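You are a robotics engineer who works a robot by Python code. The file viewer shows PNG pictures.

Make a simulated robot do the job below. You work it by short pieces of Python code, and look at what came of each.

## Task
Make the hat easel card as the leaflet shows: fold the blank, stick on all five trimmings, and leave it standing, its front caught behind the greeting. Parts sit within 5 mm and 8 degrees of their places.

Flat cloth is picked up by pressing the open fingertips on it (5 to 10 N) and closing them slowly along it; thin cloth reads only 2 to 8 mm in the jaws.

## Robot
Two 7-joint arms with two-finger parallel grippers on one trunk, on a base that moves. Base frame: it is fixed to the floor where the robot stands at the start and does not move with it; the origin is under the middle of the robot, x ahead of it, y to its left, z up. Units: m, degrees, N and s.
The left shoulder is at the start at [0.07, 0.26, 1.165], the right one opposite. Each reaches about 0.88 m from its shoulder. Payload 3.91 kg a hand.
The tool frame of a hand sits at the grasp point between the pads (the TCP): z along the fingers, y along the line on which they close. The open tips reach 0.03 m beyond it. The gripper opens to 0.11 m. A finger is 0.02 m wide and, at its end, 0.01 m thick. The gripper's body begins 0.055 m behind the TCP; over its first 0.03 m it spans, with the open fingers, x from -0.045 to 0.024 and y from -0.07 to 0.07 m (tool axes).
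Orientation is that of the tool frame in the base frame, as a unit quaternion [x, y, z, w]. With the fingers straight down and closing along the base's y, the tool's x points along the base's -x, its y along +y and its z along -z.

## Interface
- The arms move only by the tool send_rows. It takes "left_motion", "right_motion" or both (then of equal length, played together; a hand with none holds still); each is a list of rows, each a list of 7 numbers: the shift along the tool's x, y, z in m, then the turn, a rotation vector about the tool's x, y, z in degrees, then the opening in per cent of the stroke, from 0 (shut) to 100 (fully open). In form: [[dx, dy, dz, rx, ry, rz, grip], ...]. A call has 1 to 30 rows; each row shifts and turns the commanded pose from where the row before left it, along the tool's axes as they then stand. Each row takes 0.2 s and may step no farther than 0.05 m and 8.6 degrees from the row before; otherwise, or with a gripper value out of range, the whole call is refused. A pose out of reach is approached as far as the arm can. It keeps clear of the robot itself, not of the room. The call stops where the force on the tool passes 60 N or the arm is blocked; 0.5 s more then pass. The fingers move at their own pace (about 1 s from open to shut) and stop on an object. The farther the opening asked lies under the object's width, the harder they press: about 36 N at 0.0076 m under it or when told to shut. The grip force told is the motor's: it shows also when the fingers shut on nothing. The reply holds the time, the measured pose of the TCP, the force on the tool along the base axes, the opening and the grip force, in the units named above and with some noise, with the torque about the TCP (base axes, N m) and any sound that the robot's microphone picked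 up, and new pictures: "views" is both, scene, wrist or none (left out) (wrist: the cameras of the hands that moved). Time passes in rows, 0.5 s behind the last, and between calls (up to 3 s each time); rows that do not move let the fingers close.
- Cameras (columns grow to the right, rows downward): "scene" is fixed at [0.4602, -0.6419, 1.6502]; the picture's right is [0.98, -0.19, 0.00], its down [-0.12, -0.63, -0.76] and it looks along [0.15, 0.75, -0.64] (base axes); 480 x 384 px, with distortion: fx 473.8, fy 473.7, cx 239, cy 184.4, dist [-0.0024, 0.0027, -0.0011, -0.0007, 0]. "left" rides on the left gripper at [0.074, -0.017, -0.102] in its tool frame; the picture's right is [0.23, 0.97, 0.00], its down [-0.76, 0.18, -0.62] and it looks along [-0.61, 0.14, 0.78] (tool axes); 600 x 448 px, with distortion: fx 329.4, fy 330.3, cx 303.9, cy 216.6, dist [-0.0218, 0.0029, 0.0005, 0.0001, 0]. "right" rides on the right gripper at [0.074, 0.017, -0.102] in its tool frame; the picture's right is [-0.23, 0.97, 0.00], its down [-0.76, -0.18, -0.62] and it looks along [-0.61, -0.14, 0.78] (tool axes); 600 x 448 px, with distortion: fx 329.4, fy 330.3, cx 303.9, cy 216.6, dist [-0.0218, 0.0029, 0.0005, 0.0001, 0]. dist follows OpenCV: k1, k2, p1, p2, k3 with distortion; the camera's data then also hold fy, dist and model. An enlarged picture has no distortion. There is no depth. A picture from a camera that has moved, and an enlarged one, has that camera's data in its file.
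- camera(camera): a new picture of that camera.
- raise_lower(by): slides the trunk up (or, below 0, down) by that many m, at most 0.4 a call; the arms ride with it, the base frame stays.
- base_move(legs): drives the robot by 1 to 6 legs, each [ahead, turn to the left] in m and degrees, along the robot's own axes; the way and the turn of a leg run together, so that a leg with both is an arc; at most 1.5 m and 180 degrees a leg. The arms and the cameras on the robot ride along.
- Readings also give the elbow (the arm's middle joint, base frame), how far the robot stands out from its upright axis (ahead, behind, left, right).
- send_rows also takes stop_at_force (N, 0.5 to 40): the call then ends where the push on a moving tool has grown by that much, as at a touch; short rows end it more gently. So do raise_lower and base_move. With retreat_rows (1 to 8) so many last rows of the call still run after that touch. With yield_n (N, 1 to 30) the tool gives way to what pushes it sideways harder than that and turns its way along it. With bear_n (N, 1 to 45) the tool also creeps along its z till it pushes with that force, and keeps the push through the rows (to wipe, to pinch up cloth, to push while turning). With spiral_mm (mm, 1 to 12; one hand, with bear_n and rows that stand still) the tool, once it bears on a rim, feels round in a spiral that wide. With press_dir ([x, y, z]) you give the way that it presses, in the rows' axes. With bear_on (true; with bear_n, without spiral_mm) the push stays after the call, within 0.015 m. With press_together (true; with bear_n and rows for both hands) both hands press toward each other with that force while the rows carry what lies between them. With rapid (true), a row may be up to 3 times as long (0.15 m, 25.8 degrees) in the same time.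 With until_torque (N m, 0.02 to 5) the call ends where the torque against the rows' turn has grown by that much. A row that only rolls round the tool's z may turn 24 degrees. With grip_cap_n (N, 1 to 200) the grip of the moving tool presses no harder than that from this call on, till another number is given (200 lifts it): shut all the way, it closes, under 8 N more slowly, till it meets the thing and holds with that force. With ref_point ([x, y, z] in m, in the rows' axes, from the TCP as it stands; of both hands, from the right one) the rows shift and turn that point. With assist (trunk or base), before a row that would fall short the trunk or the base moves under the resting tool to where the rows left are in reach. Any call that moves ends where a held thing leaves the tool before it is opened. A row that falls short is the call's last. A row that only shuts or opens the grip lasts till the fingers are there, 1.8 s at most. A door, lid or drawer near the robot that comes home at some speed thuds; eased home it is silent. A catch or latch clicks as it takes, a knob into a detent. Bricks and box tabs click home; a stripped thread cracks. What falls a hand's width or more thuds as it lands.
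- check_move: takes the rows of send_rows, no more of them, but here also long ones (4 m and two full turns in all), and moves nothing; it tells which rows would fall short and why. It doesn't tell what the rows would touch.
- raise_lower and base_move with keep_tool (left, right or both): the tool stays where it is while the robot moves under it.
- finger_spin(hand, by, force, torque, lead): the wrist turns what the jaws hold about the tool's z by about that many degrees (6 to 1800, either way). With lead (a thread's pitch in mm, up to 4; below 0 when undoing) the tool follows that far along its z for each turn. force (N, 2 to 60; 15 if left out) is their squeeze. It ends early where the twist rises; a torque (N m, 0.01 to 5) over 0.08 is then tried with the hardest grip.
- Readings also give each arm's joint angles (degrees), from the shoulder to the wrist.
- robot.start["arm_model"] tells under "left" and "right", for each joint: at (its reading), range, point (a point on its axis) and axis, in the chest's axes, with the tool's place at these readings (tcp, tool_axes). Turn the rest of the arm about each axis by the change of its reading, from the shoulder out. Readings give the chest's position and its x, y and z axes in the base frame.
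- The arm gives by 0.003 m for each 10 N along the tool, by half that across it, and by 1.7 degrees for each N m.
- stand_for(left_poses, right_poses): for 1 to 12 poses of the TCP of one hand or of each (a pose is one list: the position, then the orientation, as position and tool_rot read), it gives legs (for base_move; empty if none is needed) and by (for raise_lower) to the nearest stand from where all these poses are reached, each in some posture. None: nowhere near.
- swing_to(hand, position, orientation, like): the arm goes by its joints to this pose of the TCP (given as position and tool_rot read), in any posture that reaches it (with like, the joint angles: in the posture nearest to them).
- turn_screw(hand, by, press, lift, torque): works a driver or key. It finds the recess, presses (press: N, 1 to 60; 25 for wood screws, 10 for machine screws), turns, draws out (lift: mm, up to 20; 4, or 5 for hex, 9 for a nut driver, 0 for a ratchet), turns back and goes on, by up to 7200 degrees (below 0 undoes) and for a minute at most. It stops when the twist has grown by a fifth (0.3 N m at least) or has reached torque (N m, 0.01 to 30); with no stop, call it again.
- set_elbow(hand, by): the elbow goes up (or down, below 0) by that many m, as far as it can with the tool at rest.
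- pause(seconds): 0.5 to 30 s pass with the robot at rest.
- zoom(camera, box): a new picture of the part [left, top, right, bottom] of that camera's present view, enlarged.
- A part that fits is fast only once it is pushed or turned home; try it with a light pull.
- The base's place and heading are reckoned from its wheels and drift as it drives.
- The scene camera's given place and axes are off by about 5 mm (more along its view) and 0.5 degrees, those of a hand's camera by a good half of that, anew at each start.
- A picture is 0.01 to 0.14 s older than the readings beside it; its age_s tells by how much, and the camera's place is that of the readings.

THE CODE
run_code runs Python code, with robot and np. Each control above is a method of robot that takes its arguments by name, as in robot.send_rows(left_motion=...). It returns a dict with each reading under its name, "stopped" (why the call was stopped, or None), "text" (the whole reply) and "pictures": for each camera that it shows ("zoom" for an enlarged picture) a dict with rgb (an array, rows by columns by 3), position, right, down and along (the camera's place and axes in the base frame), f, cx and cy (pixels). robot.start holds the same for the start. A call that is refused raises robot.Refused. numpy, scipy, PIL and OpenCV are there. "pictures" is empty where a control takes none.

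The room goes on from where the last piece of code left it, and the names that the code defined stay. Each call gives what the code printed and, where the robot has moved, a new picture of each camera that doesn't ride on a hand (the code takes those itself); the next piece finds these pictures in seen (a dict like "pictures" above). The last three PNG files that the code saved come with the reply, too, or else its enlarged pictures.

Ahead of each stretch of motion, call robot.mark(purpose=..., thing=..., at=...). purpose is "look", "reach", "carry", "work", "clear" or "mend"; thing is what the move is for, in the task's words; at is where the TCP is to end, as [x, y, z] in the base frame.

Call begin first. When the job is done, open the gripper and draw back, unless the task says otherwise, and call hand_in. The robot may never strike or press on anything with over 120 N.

Request:
begin()

```text
The code runs in /workdir/runs/start0.
t: 0.0
left_position: [0.4196, 0.4738, 1.1188]
left_tool_rot: [0.0, 1.0, 0.0, 0.0]
left_force: [-0.2, 0.3, -0.3]
left_torque: [0.03, 0.02, 0.03]
left_finger_gap: 0.11
left_gripper_force: 0.1
left_joint angles: [-16.7, 134.1, 18.6, 109.9, -69.6, 37.5, 130.9]
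left_elbow: [0.1739, 0.5251, 1.4172]
right_position: [0.4393, -0.4009, 1.0837]
right_tool_rot: [-0.001, 1.0, 0.0, 0.001]
right_force: [-1.4, -0.3, 0.6]
right_torque: [0.01, -0.02, 0.0]
right_finger_gap: 0.1102
right_gripper_force: 0.0
right_joint angles: [-23.4, 141.8, 20.3, 116.9, -54.2, 34.4, 148.7]
right_elbow: [0.2183, -0.4877, 1.4343]
trunk travel left (down, up): [-0.675, 0.265]
robot x, y, heading: [0.0016, 0.003, 0.2]
stands out: [0.493, 0.284, 0.608, 0.567]
chest position: [0.0002, -0.0008, 1.1656]
chest axes: [[1.0, 0.0, -0.0001], [0.0, 1.0, 0.0], [0.0001, 0.0, 1.0]]
at 0 s; pictures: scene
```

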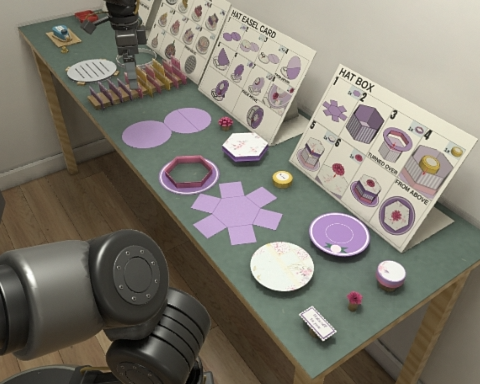

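```python
print(robot.start.keys())
print({k:v for k,v in robot.start.items() if k not in ('pictures','text')})
import PIL.Image as I
def save(p,name):
    I.fromarray(np.asarray(p['rgb']).astype('uint8')).save(name)
z=robot.zoom(camera='scene',box=[195,0,320,145])
print({k:v for k,v in z['pictures']['zoom'].items() if k!='rgb'}, z['pictures']['zoom']['rgb'].shape)
save(z['pictures']['zoom'],'z1.png')
for c in ('left','right'):
    r=robot.camera(camera=c)
    save(r['pictures'][c],c+'.png')
```

```text
dict_keys(['stopped', 'text', 't', 'left_position', 'left_tool_rot', 'left_force', 'left_torque', 'left_finger_gap', 'left_gripper_force', 'left_joint angles', 'left_elbow', 'right_position', 'right_tool_rot', 'right_force', 'right_torque', 'right_finger_gap', 'right_gripper_force', 'right_joint angles', 'right_elbow', 'trunk travel left (down, up)', 'robot x, y, heading', 'stands out', 'chest position', 'chest axes', 'pictures', 'arm_model'])
{'stopped': None, 't': 0.0, 'left_position': [0.4196, 0.4738, 1.1188], 'left_tool_rot': [0.0, 1.0, 0.0, 0.0], 'left_force': [-0.2, 0.3, -0.3], 'left_torque': [0.03, 0.02, 0.03], 'left_finger_gap': 0.11, 'left_gripper_force': 0.1, 'left_joint angles': [-16.7, 134.1, 18.6, 109.9, -69.6, 37.5, 130.9], 'left_elbow': [0.1739, 0.5251, 1.4172], 'right_position': [0.4393, -0.4009, 1.0837], 'right_tool_rot': [-0.001, 1.0, 0.0, 0.001], 'right_force': [-1.4, -0.3, 0.6], 'right_torque': [0.01, -0.02, 0.0], 'right_finger_gap': 0.1102, 'right_gripper_force': 0.0, 'right_joint angles': [-23.4, 141.8, 20.3, 116.9, -54.2, 34.4, 148.7], 'right_elbow': [0.2183, -0.4877, 1.4343], 'trunk travel left (down, up)': [-0.675, 0.265], 'robot x, y, heading': [0.0016, 0.003, 0.2], 'stands out': [0.493, 0.284, 0.608, 0.567], 'chest position': [0.0002, -0.0008,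 1.1656], 'chest axes': [[1.0, 0.0, -0.0001], [0.0, 1.0, 0.0], [0.0001, 0.0, 1.0]], 'arm_model': {'left': {'at': [-16.68, 134.13, 18.6, 109.93, -69.58, 37.52, 130.91], 'range': [[-66.0, 170.0], [-23.0, 147.0], [-147.0, 147.0], [2.0, 144.0], [-84.0, 84.0], [-115.0, 115.0], [-172.0, 172.0]], 'point': [[0.0698, 0.1878, 0.0001], [0.0698, 0.2601, 0.0001], [0.0925, 0.3416, 0.0758], [0.1756, 0.5248, 0.2509], [0.3883, 0.4382, 0.2055], [0.4193, 0.4739, 0.144], [0.4193, 0.4739, 0.089]], 'axis': [[0.0, -1.0, 0.0], [0.958, 0.0, -0.2868], [-0.1997, -0.7178, -0.667], [0.1104, 0.6599, -0.7432], [-0.5196, -0.5991, -0.6092], [-0.7555, 0.6552, 0.0], [-0.0001, -0.0002, 1.0]], 'slides': [False, False, False, False, False, False, False], 'tcp': [0.4193, 0.4739, -0.046], 'tool_axes': [[-1.0, 0.0004, -0.0001], [0.0004, 1.0, 0.0002], [0.0001, 0.0002, -1.0]]}, 'right': {'at': [-23.37, 141.8, 20.26, 116.86, -54.23, 34.37, 148.73], 'range': [[-66.0, 170.0], [-23.0, 147.0], [-147.0, 147.0], [2.0, 144.0], [-84.0, 84.0], [-115.0, 115.0], [-172.0, 172.0]], 'point': [[0.0698, -0.1878, 0.0001], [0.0698, -0.2602, 0.0001], [0.1052, -0.3304, 0.082], [0.2171, -0.4858, 0.2676], [0.4022, -0.3779, 0.1732], [0.4396, -0.4006, 0.1092], [0.4396, -0.4006, 0.0542]], 'axis': [[0.0, -1.0, 0.0], [-0.918, 0.0, 0.3965], [0.3116, -0.6185, 0.7214], [-0.0879, 0.7372, 0.67], [0.7054, -0.4288, 0.5644], [0.5193, 0.8546, 0.0002], [0.0, 0.0002, -1.0]], 'slides': [False, False, False, False, False, False, False], 'tcp': [0.4396, -0.4006, -0.0808], 'tool_axes': [[-1.0, 0.0002, 0.0], [0.0002, 1.0, 0.0002], [0.0, 0.0002, -1.0]]}}}
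{'position': array([ 0.4602, -0.6419,  1.6502]), 'right': array([ 0.9811, -0.1934,  0.    ]), 'down': array([-0.1246, -0.632 , -0.7649]), 'along': array([ 0.1479,  0.7504, -0.6442]), 'f': 1256.1, 'cx': 190.8, 'cy': 488.4, 'age_s': 0.112} (384, 480, 3)
at 0 s; pictures: z1.png, left.png, right.png
```

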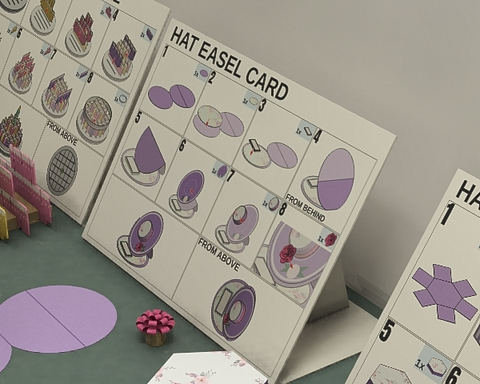

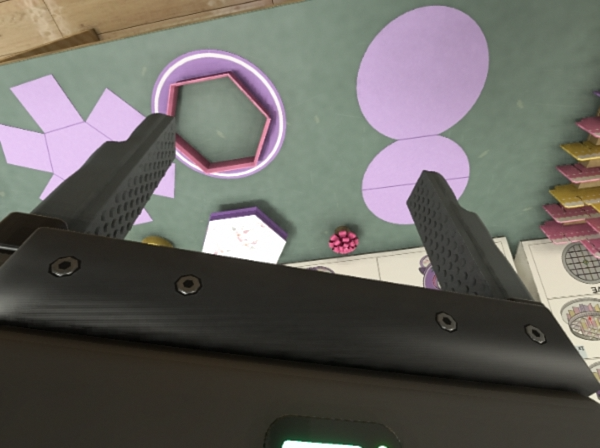

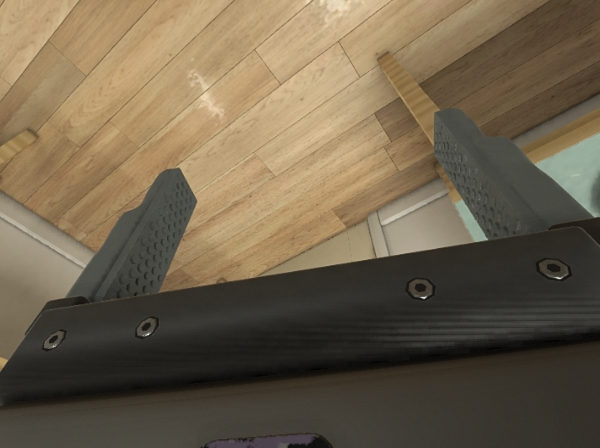

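```python
def zm(cam,box,name,scale=2):
    z=robot.zoom(camera=cam,box=box)['pictures']['zoom']
    im=I.fromarray(np.asarray(z['rgb']).astype('uint8'))
    if scale!=1: im=im.resize((im.width*scale,im.height*scale),I.LANCZOS)
    im.save(name)
    return z
z1=zm('scene',[215,10,295,74],'z1.png')
z2=zm('scene',[240,45,320,109],'z2.png')
z3=zm('scene',[200,60,280,124],'z3.png')
```

```text
at 0 s; pictures: z1.png, z2.png, z3.png
```

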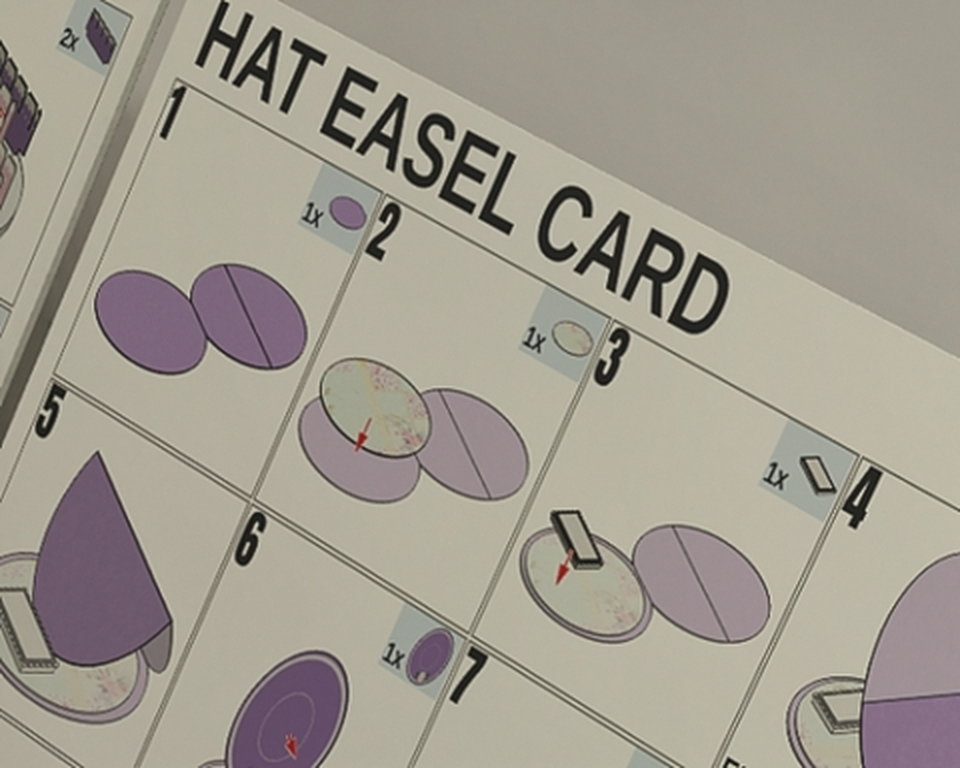

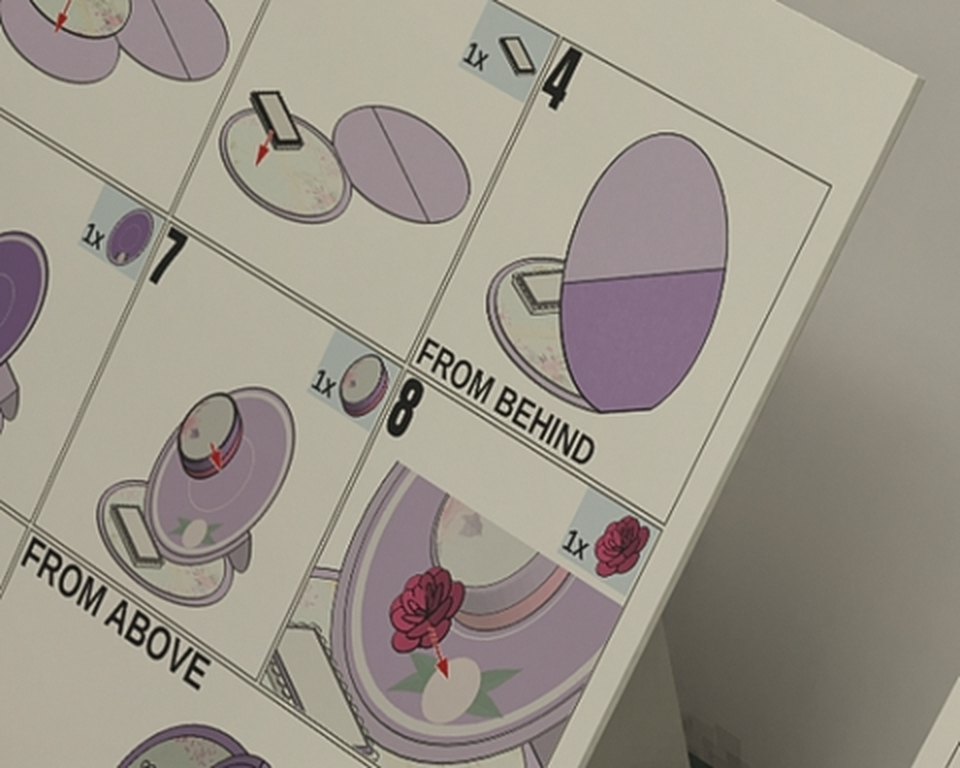

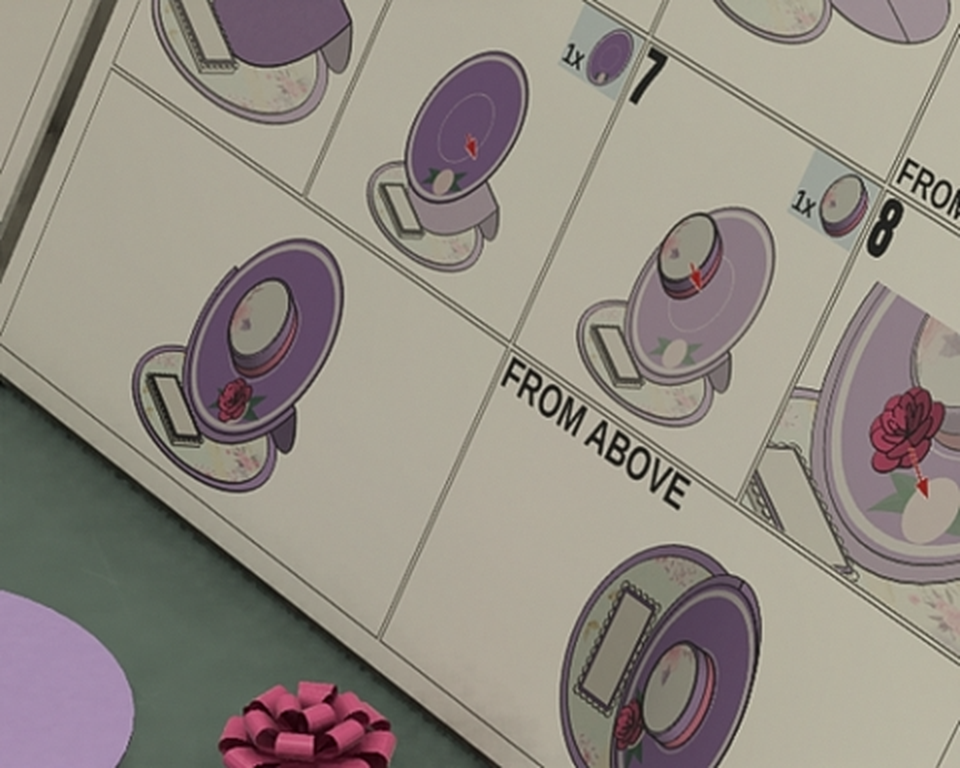

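```python
z4=zm('scene',[300,200,420,296],'z1.png')
z5=zm('scene',[285,275,385,355],'z2.png')
z6=zm('scene',[240,225,330,297],'z3.png')
```

```text
at 0 s; pictures: z1.png, z2.png, z3.png
```

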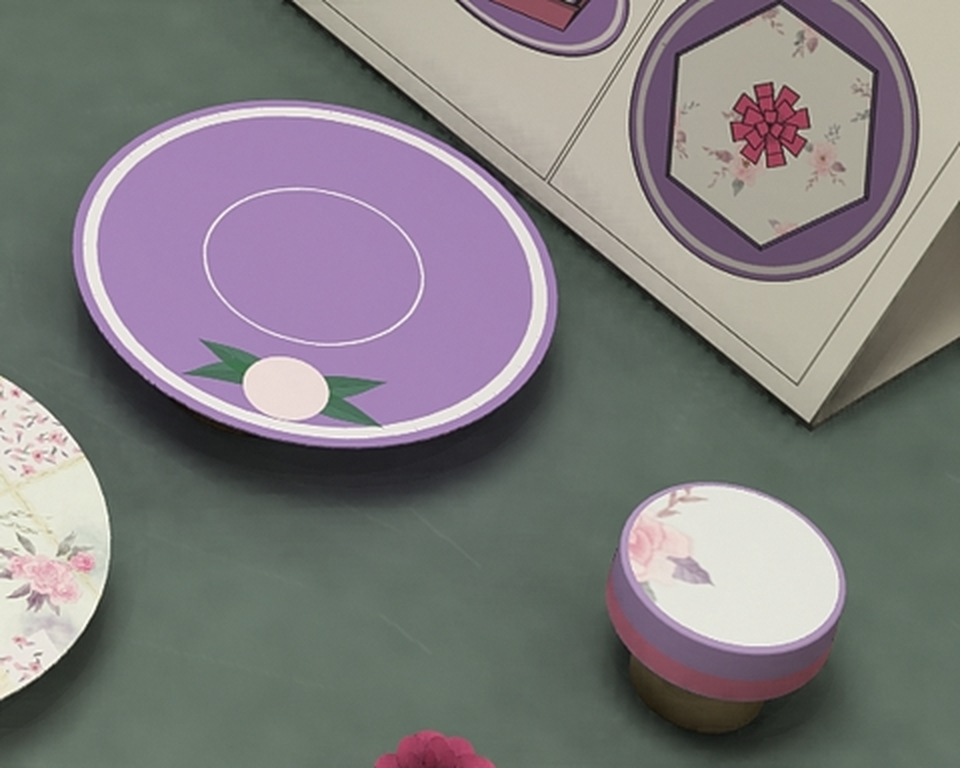

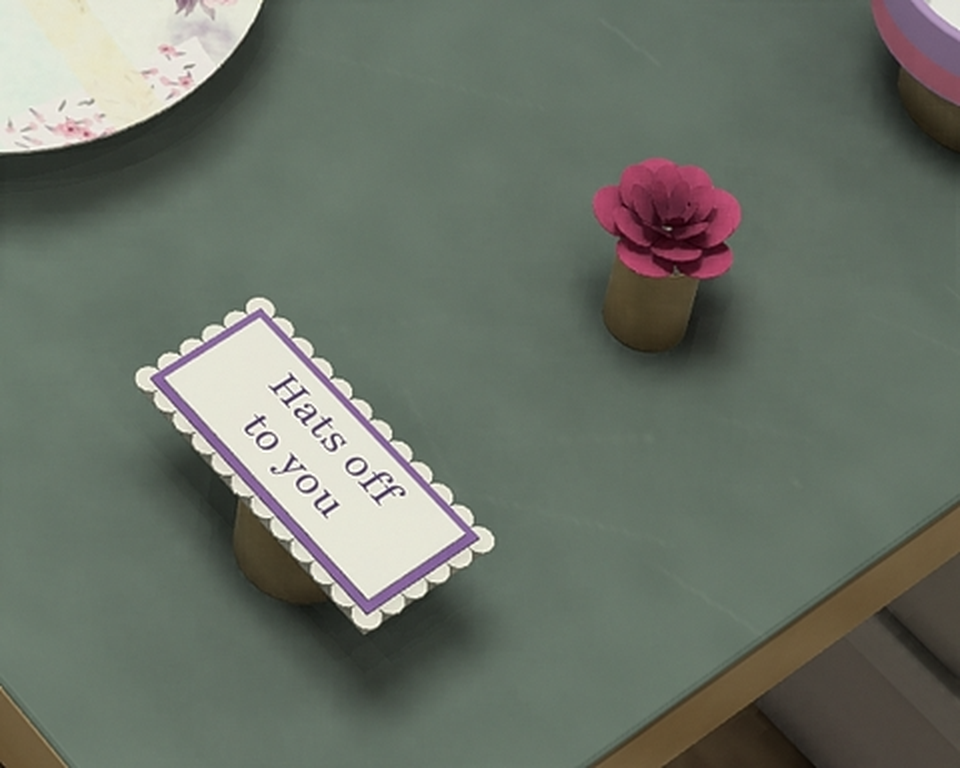

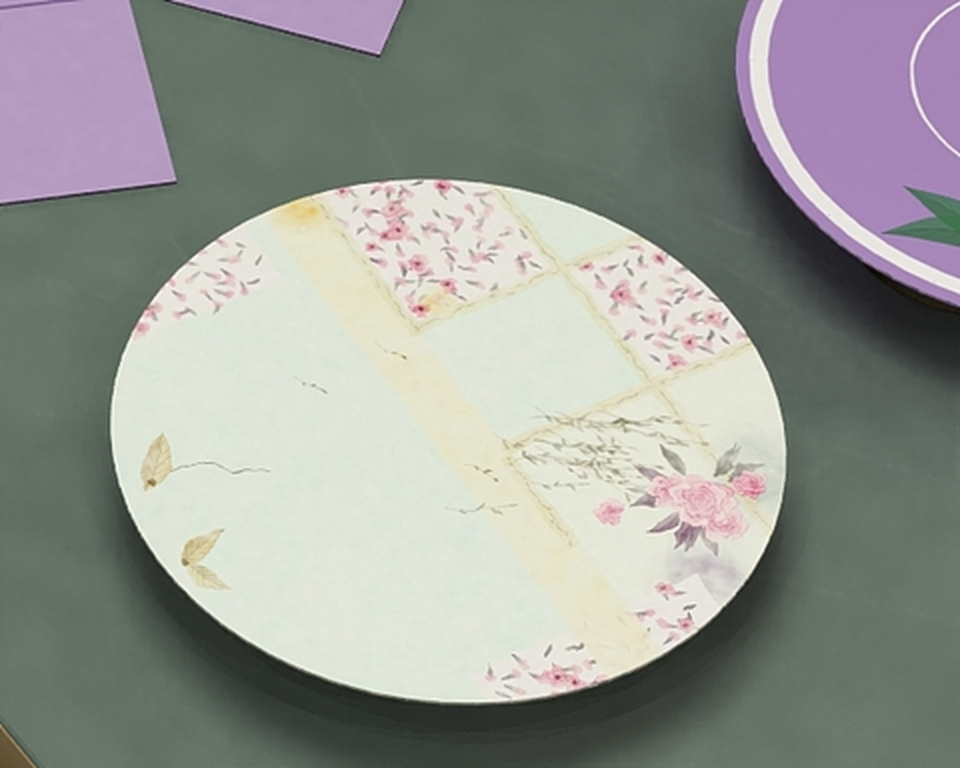

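```python
z7=zm('scene',[112,85,222,173],'z1.png')
z8=zm('left',[330,0,530,240],'z2.png')
z9=zm('scene',[225,85,305,149],'z3.png')
for z in (z7,z8,z9): print({k:v for k,v in z.items() if k!='rgb'}, z['rgb'].shape)
print({k:v for k,v in robot.start['pictures']['scene'].items() if k!='rgb'})
```

```text
{'position': array([ 0.4602, -0.6419,  1.6502]), 'right': array([ 0.9811, -0.1934,  0.    ]), 'down': array([-0.1246, -0.632 , -0.7649]), 'along': array([ 0.1479,  0.7504, -0.6442]), 'f': 2067.4, 'cx': 553.9, 'cy': 433.5, 'age_s': 0.112} (384, 480, 3)
{'position': array([0.3462, 0.4557, 1.2219]), 'right': array([-2.261e-01,  9.741e-01, -5.000e-04]), 'down': array([0.7621, 0.1772, 0.6228]), 'along': array([ 0.6067,  0.1405, -0.7824]), 'f': 603.9, 'cx': 64.8, 'cy': 403.6, 'age_s': 0.117} (447, 600, 3)
{'position': array([ 0.4602, -0.6419,  1.6502]), 'right': array([ 0.9811, -0.1934,  0.    ]), 'down': array([-0.1246, -0.632 , -0.7649]), 'along': array([ 0.1479,  0.7504, -0.6442]), 'f': 2842.8, 'cx': 83.7, 'cy': 596.1, 'age_s': 0.112} (384, 480, 3)
{'position': array([ 0.4602, -0.6419,  1.6502]), 'right': array([ 0.9811, -0.1934,  0.    ]), 'down': array([-0.1246, -0.632 , -0.7649]), 'along': array([ 0.1479,  0.7504, -0.6442]), 'f': 473.8, 'cx': 239.0, 'cy': 184.4, 'fy': 473.7, 'dist': array([-0.0024,  0.0027, -0.0011, -0.0007,  0.    ]), 'model': 'radial', 'age_s': 0.112}
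at 0 s; pictures: z1.png, z2.png, z3.png
```

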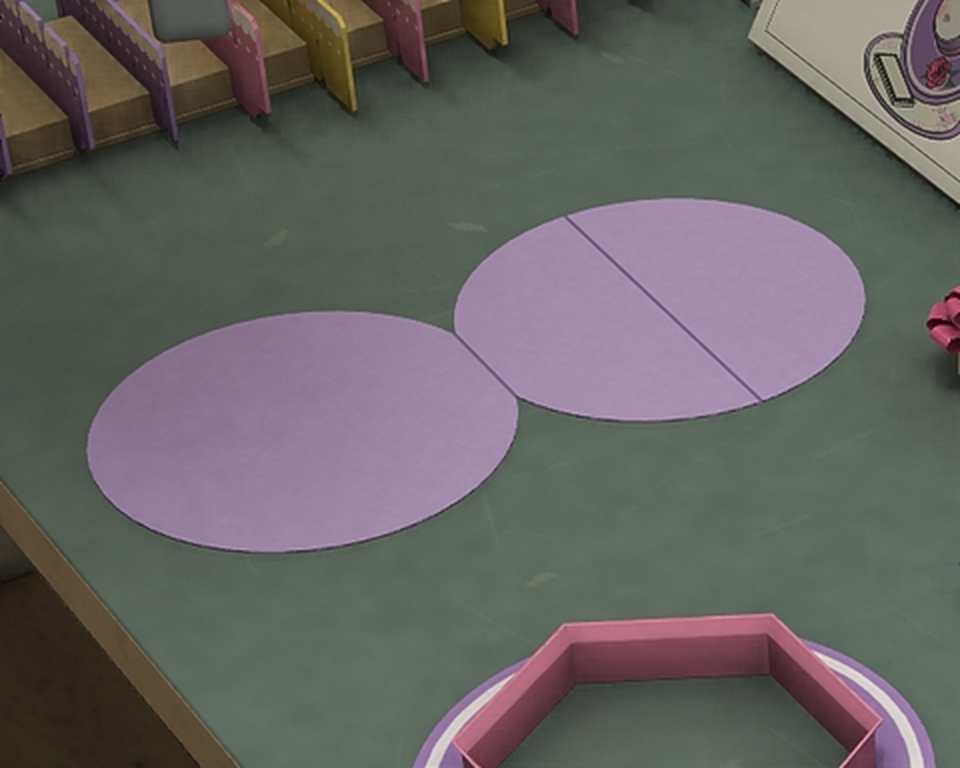

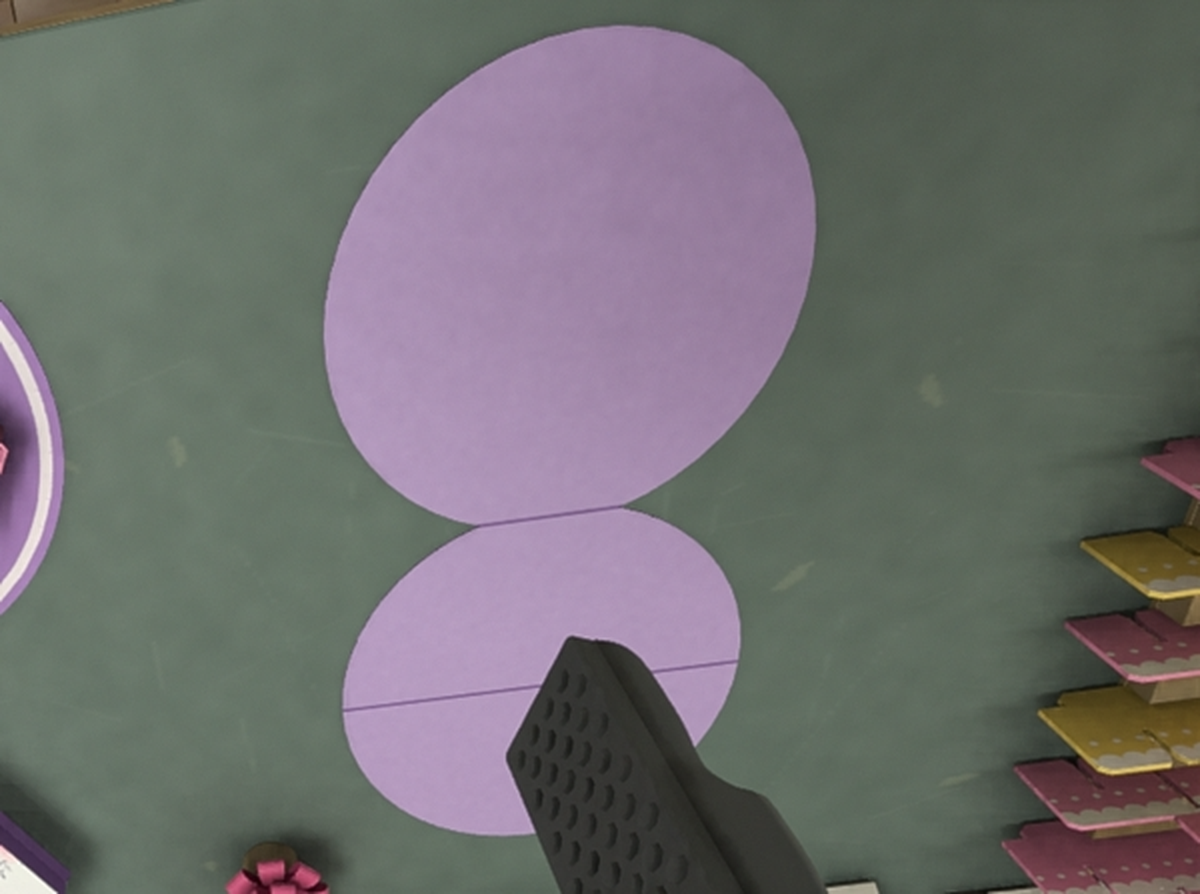

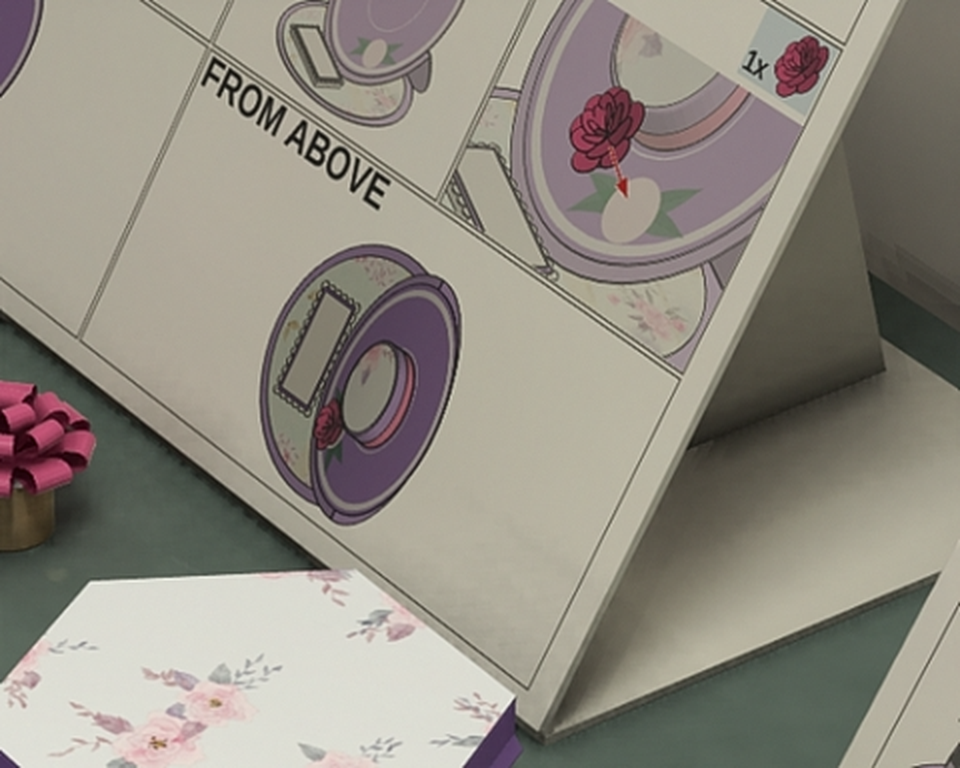

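```python
import cv2
from scipy.spatial.transform import Rotation as R
def ray(p,u,v):
    fy=p.get('fy',p['f'])
    if 'dist' in p and p['dist'] is not None:
        K=np.array([[p['f'],0,p['cx']],[0,fy,p['cy']],[0,0,1.]])
        x,y=cv2.undistortPoints(np.array([[[u,v]]],float),K,np.array(p['dist'],float))[0,0]
    else:
        x,y=(u-p['cx'])/p['f'],(v-p['cy'])/fy
    d=np.array(p['right'])*x+np.array(p['down'])*y+np.array(p['along'])
    return np.array(p['position'],float),d/np.linalg.norm(d)
def proj(p,X):
    X=np.atleast_2d(np.array(X,float))-np.array(p['position'])
    x=X@p['right'];y=X@p['down'];z=X@p['along']
    x=x/z;y=y/z
    if 'dist' in p and p['dist'] is not None:
        k1,k2,p1,p2,k3=p['dist'];r2=x*x+y*y
        f=1+k1*r2+k2*r2**2+k3*r2**3
        x,y=x*f+2*p1*x*y+p2*(r2+2*x*x),y*f+p1*(r2+2*y*y)+2*p2*x*y
    return np.stack([p['f']*x+p['cx'],p.get('fy',p['f'])*y+p['cy']],1)
def onz(p,u,v,z):
    o,d=ray(p,u,v);return o+d*(z-o[2])/d[2]
def tri(*rs):
    A=np.zeros((3,3));b=np.zeros(3)
    for o,d in rs:
        M=np.eye(3)-np.outer(d,d);A+=M;b+=M@o
    X=np.linalg.solve(A,b)
    return X,[round(float(np.linalg.norm(np.cross(X-o,d)))*1000,1) for o,d in rs]
def r2(p,u,v,s=2): return ray(p,(u+.5)/s-.5,(v+.5)/s-.5)
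def o2(p,u,v,z,s=2): return onz(p,(u+.5)/s-.5,(v+.5)/s-.5,z)
np.set_printoptions(precision=4,suppress=True,linewidth=150)
for a,b in [((455,333),(624,507)),((518,397),(478,525)),((566,216),(738,661)),((762,401),(344,711))]:
    print(tri(r2(z7,*a),r2(z8,*b)))
```

```text
(array([0.4775, 0.6605, 0.8296]), [4.4, 4.4])
(array([0.496 , 0.6147, 0.8288]), [3.9, 3.9])
(array([0.5239, 0.7292, 0.8328]), [3.8, 3.8])
(array([0.5806, 0.5947, 0.8296]), [3.6, 3.6])
at 0 s; pictures: none, as the robot has not moved
```

```python
def ortho(p,x0,x1,y0,y1,z,res=0.001,grid=0.05):
    # image: up = +x, left = +y
    H=int((x1-x0)/res);W=int((y1-y0)/res)
    xs=x1-(np.arange(H)+.5)*res; ys=y1-(np.arange(W)+.5)*res
    XX,YY=np.meshgrid(xs,ys,indexing='ij')
    uv=proj(p,np.stack([XX.ravel(),YY.ravel(),np.full(XX.size,z)],1)).reshape(H,W,2).astype('float32')
    im=cv2.remap(np.asarray(p['rgb']).astype('uint8'),uv[...,0],uv[...,1],cv2.INTER_CUBIC)
    if grid:
        for x in np.arange(np.ceil(x0/grid)*grid,x1,grid):
            r=int((x1-x)/res);cv2.line(im,(0,r),(8,r),(255,255,0),1);cv2.putText(im,'%.2f'%x,(10,r+4),0,0.35,(255,255,0),1)
        for y in np.arange(np.ceil(y0/grid)*grid,y1,grid):
            c=int((y1-y)/res);cv2.line(im,(c,0),(c,8),(255,255,0),1);cv2.putText(im,'%.2f'%y,(c-14,20),0,0.35,(255,255,0),1)
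    return im
sc0=robot.camera(camera='scene')['pictures']['scene']
I.fromarray(ortho(sc0,0.1,1.15,-0.35,1.25,0.83,0.00125,0.1)).save('o.png')
I.fromarray(sc0['rgb']).resize((1440,1152),I.LANCZOS).save('s.png')
```

```text
at 0 s; pictures: o.png, s.png
```

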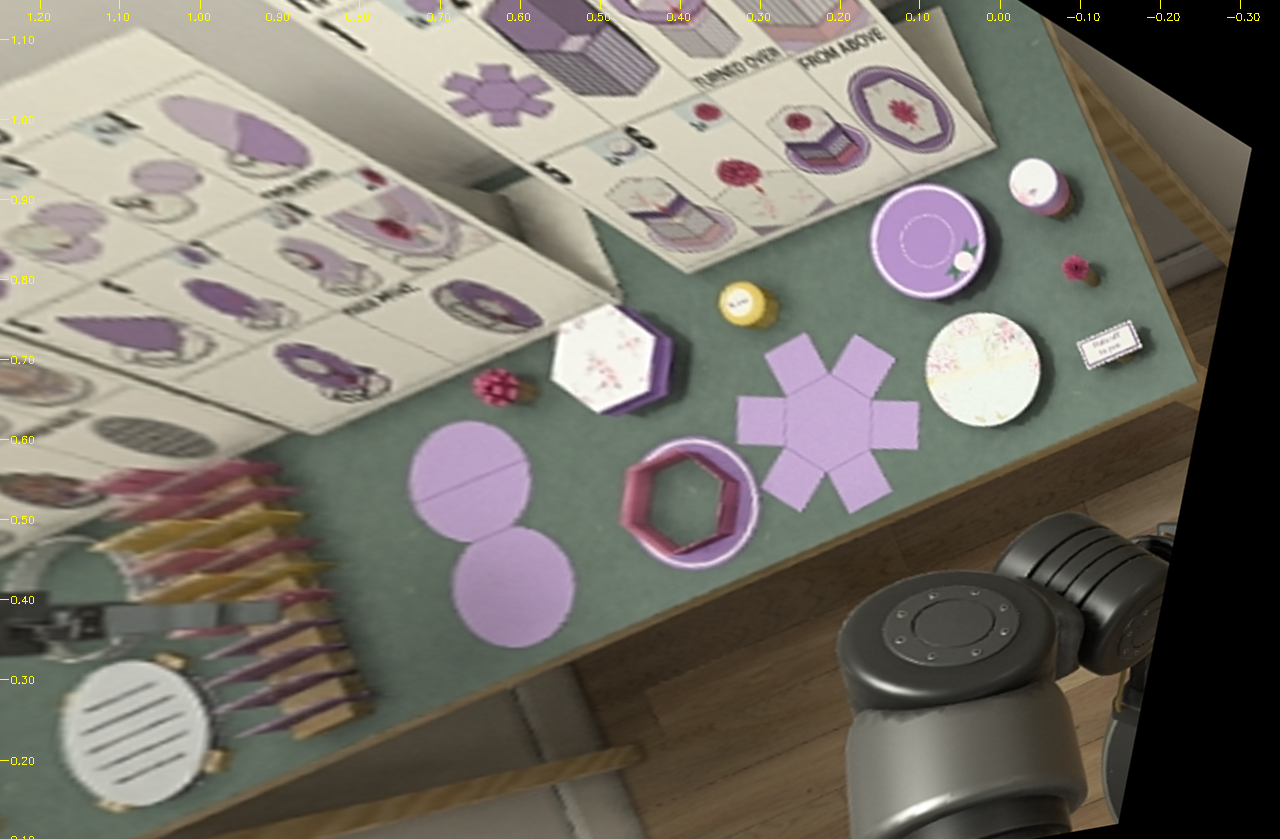

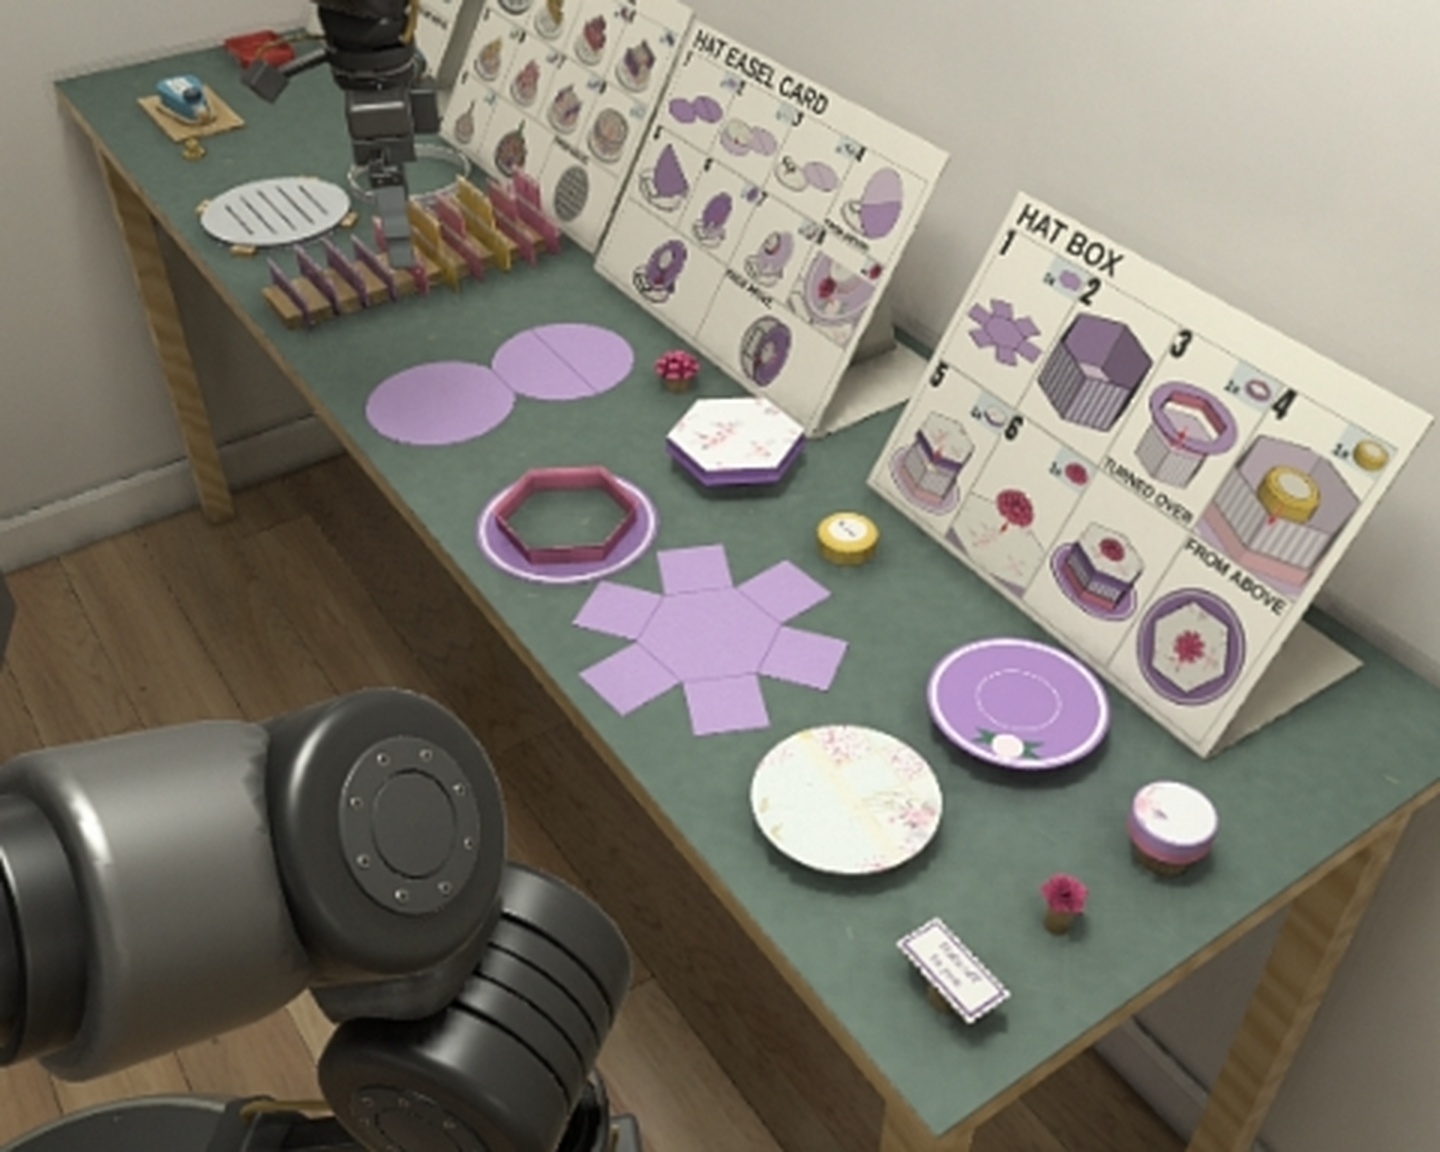

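```python
from scipy.optimize import least_squares
def mosaic(cam,x0,y0,x1,y1,w=80,h=64,n=1):
    out=[]
    for y in np.arange(y0,y1,h-8):
        for x in np.arange(x0,x1,w-8):
            acc=None
            for k in range(n):
                z=robot.zoom(camera=cam,box=[int(x),int(y),int(x+w),int(y+h)])['pictures']['zoom']
                acc=z['rgb'].astype(float) if acc is None else acc+z['rgb']
            z=dict(z);z['rgb']=acc/n
            out.append(z)
    return out
def sample(zs,P):
    sh=P.shape[:-1];P=P.reshape(-1,3)
    acc=np.zeros(sh+(3,));ws=np.zeros(sh)
    for z in zs:
        uv=proj(z,P).reshape(sh+(2,)).astype('float32')
        H,W=z['rgb'].shape[:2]
        w=np.clip(np.minimum(np.minimum(uv[...,0],W-1-uv[...,0]),np.minimum(uv[...,1],H-1-uv[...,1])),0,10)
        im=cv2.remap(np.asarray(z['rgb']).astype('float32'),uv[...,0],uv[...,1],cv2.INTER_CUBIC)
        acc+=im*w[...,None];ws+=w
    return np.clip(acc/np.maximum(ws,1e-6)[...,None],0,255).astype('uint8')
LZ=mosaic('scene',192,0,320,150,n=2)
print(len(LZ))
# leaflet inner frame corners
rTL=r2(z1,176,79); rTR=r2(z2,831,185); rBR=r2(z9,528,689); rBL=r2(z3,-5,345)
def f(q):
    o=q[:3];yaw,lean,w,h=q[3:]
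    ex=np.array([np.sin(yaw),-np.cos(yaw),0]);ey=np.array([np.cos(yaw)*np.sin(lean),np.sin(yaw)*np.sin(lean),np.cos(lean)])
    res=[]
    for (oo,d),X in ((rBL,o),(rBR,o+w*ex),(rTL,o+h*ey),(rTR,o+w*ex+h*ey)):
        res+=list(np.cross(X-oo,d))
    res.append(o[2]-0.84)
    return res
s=least_squares(f,[0.6,0.85,0.84,0.4,0.4,0.4,0.3]);print(s.x,np.degrees(s.x[3:5]),s.cost)
q=s.x;Lo=q[:3];yaw,lean,Lw,Lh=q[3:]
Lex=np.array([np.sin(yaw),-np.cos(yaw),0]);Ley=np.array([np.cos(yaw)*np.sin(lean),np.sin(yaw)*np.sin(lean),np.cos(lean)])
def leaf(a0,a1,b0,b1,res,zs=None):
    A,B=np.meshgrid(np.arange(a0,a1,res),np.arange(b1,b0,-res))
    return sample(zs or LZ,Lo+A[...,None]*Lex+B[...,None]*Ley)
I.fromarray(leaf(-0.01,Lw+0.01,-0.01,Lh+0.01,0.0003)).save('leaf.png')
```

```text
6
[0.6115 0.8371 0.84   0.4134 0.5221 0.3963 0.2602] [23.6888 29.912 ] 4.944503671596422e-08
at 0 s; pictures: leaf.png
```

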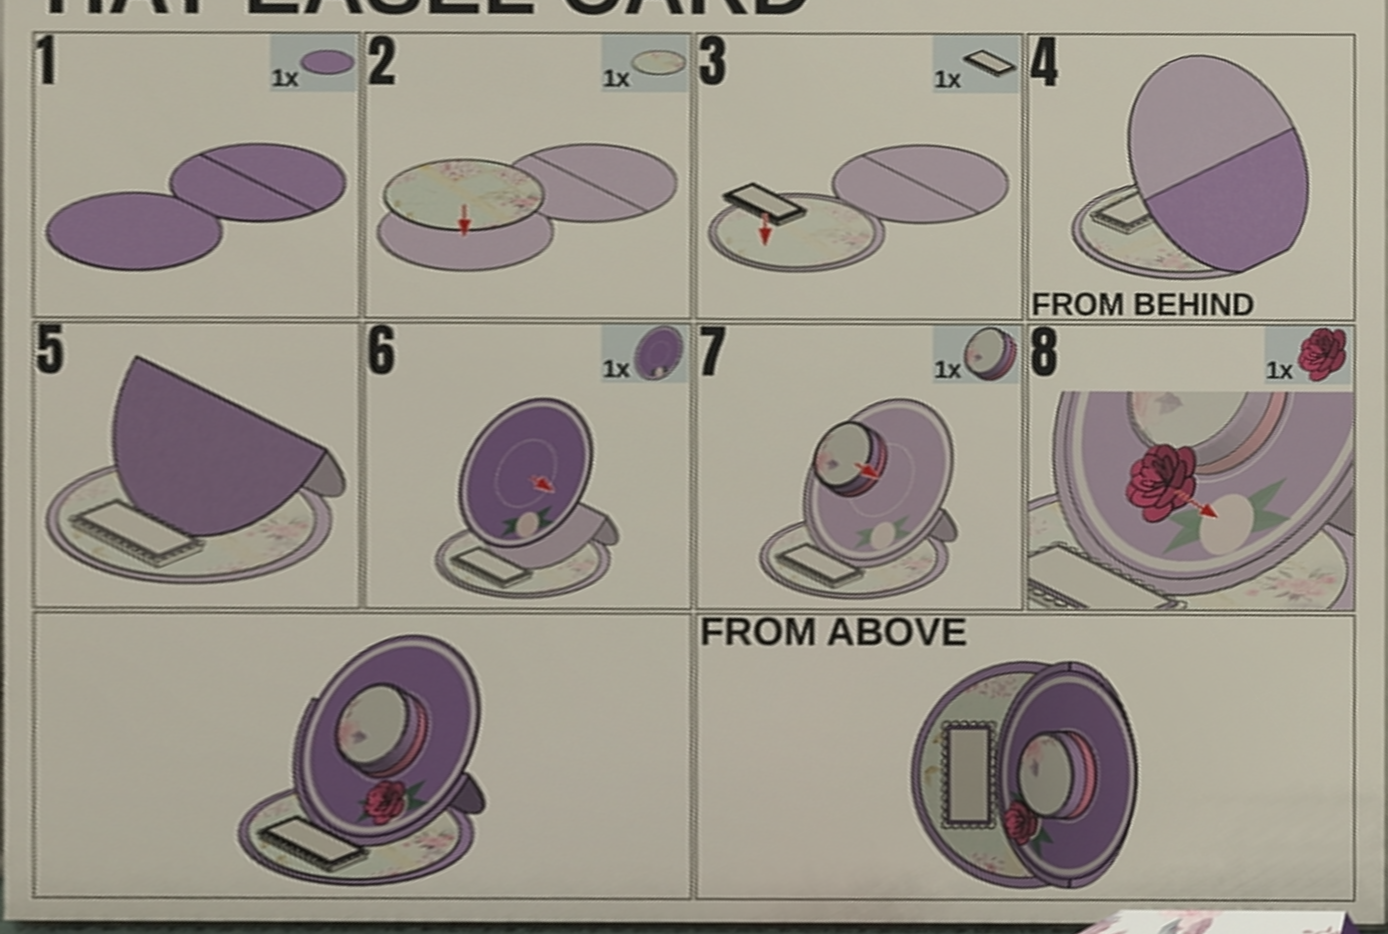

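```python
LZ=mosaic('scene',192,0,320,150,n=5)
I.fromarray(leaf(0.255,0.34,-0.002,0.078,0.00008)).save('a.png')
I.fromarray(leaf(0.098,0.30,0.175,0.24,0.00013)).save('b.png')
I.fromarray(leaf(0.0,0.19,0.0,0.17,0.00015)).save('c.png')
```

```text
at 0 s; pictures: a.png, b.png, c.png
```

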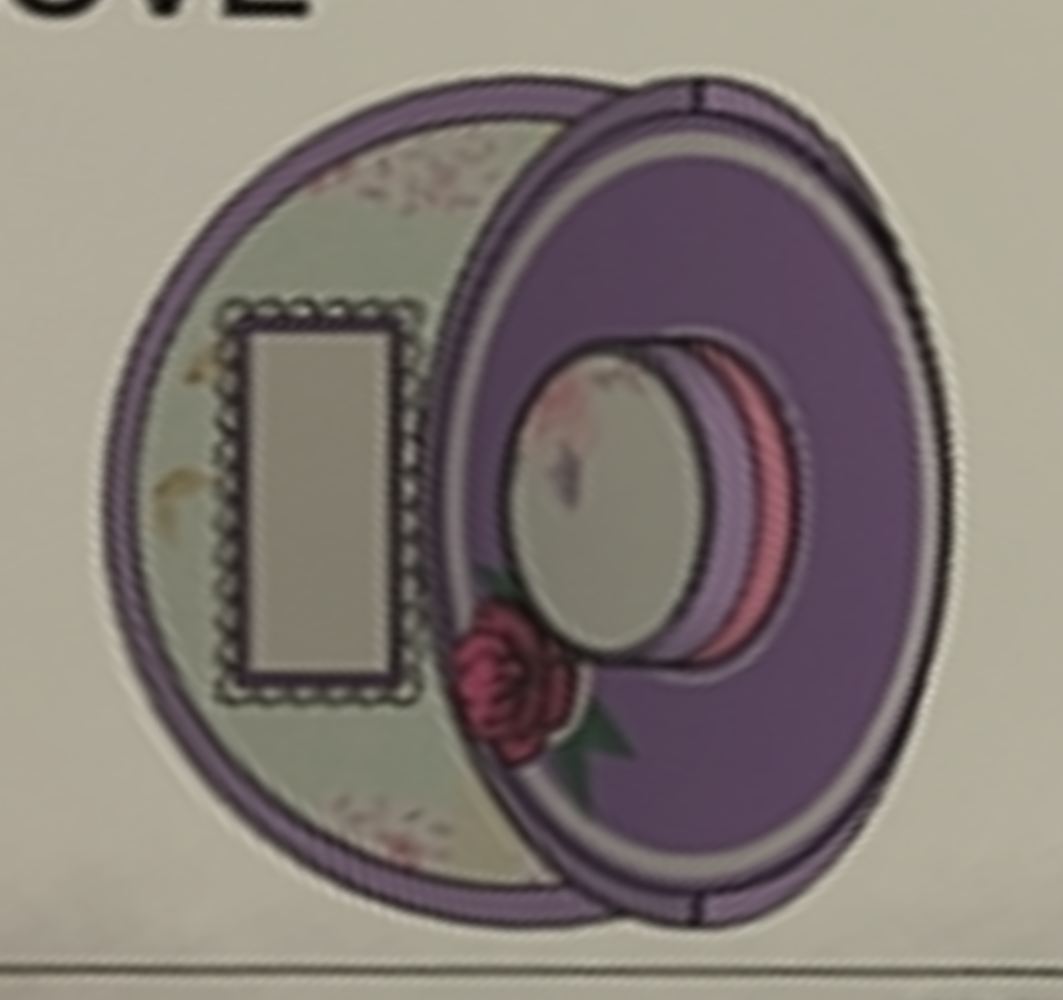

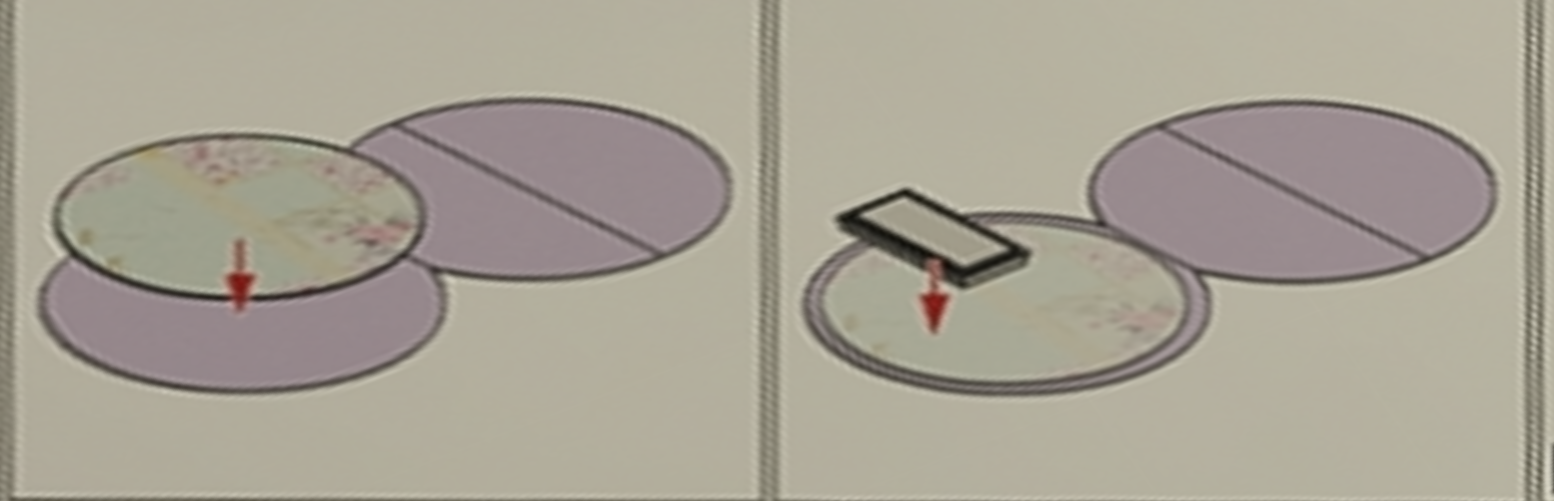

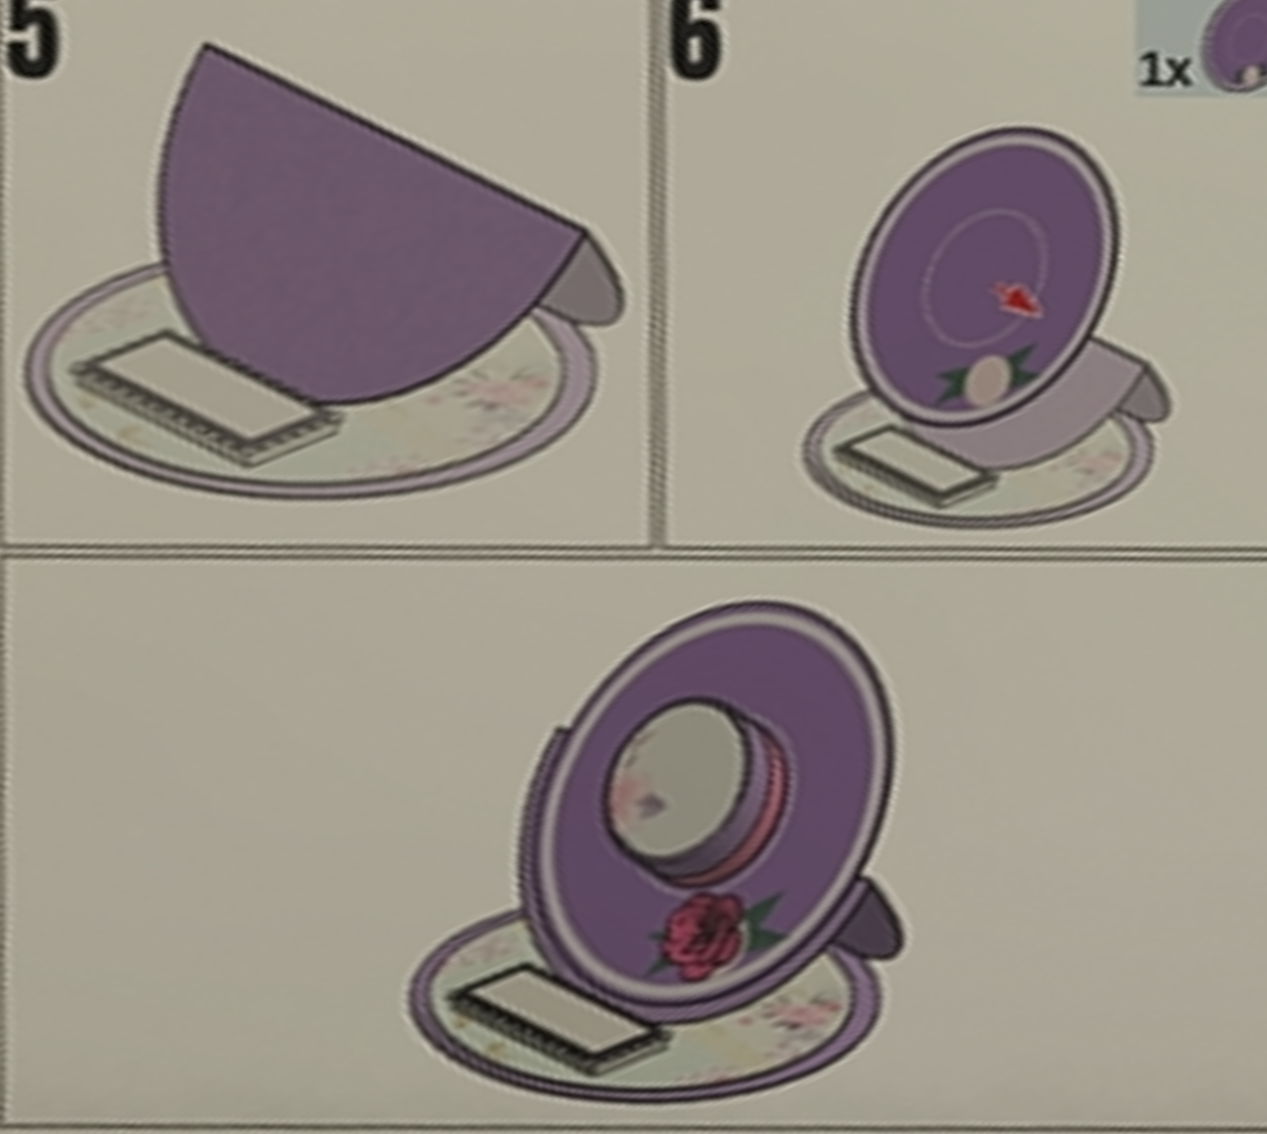

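```python
g1=zm('scene',[65,0,185,96],'z1.png')
g2=zm('left',[0,60,300,284],'z2.png')
g3=zm('scene',[185,175,295,263],'z3.png')
print(robot.check_move(right_motion=[[0,0,0,0,0,0,100]])['text'])
```

```text
every row is in reach
at 0 s; pictures: scene, z1.png, z2.png, z3.png
```

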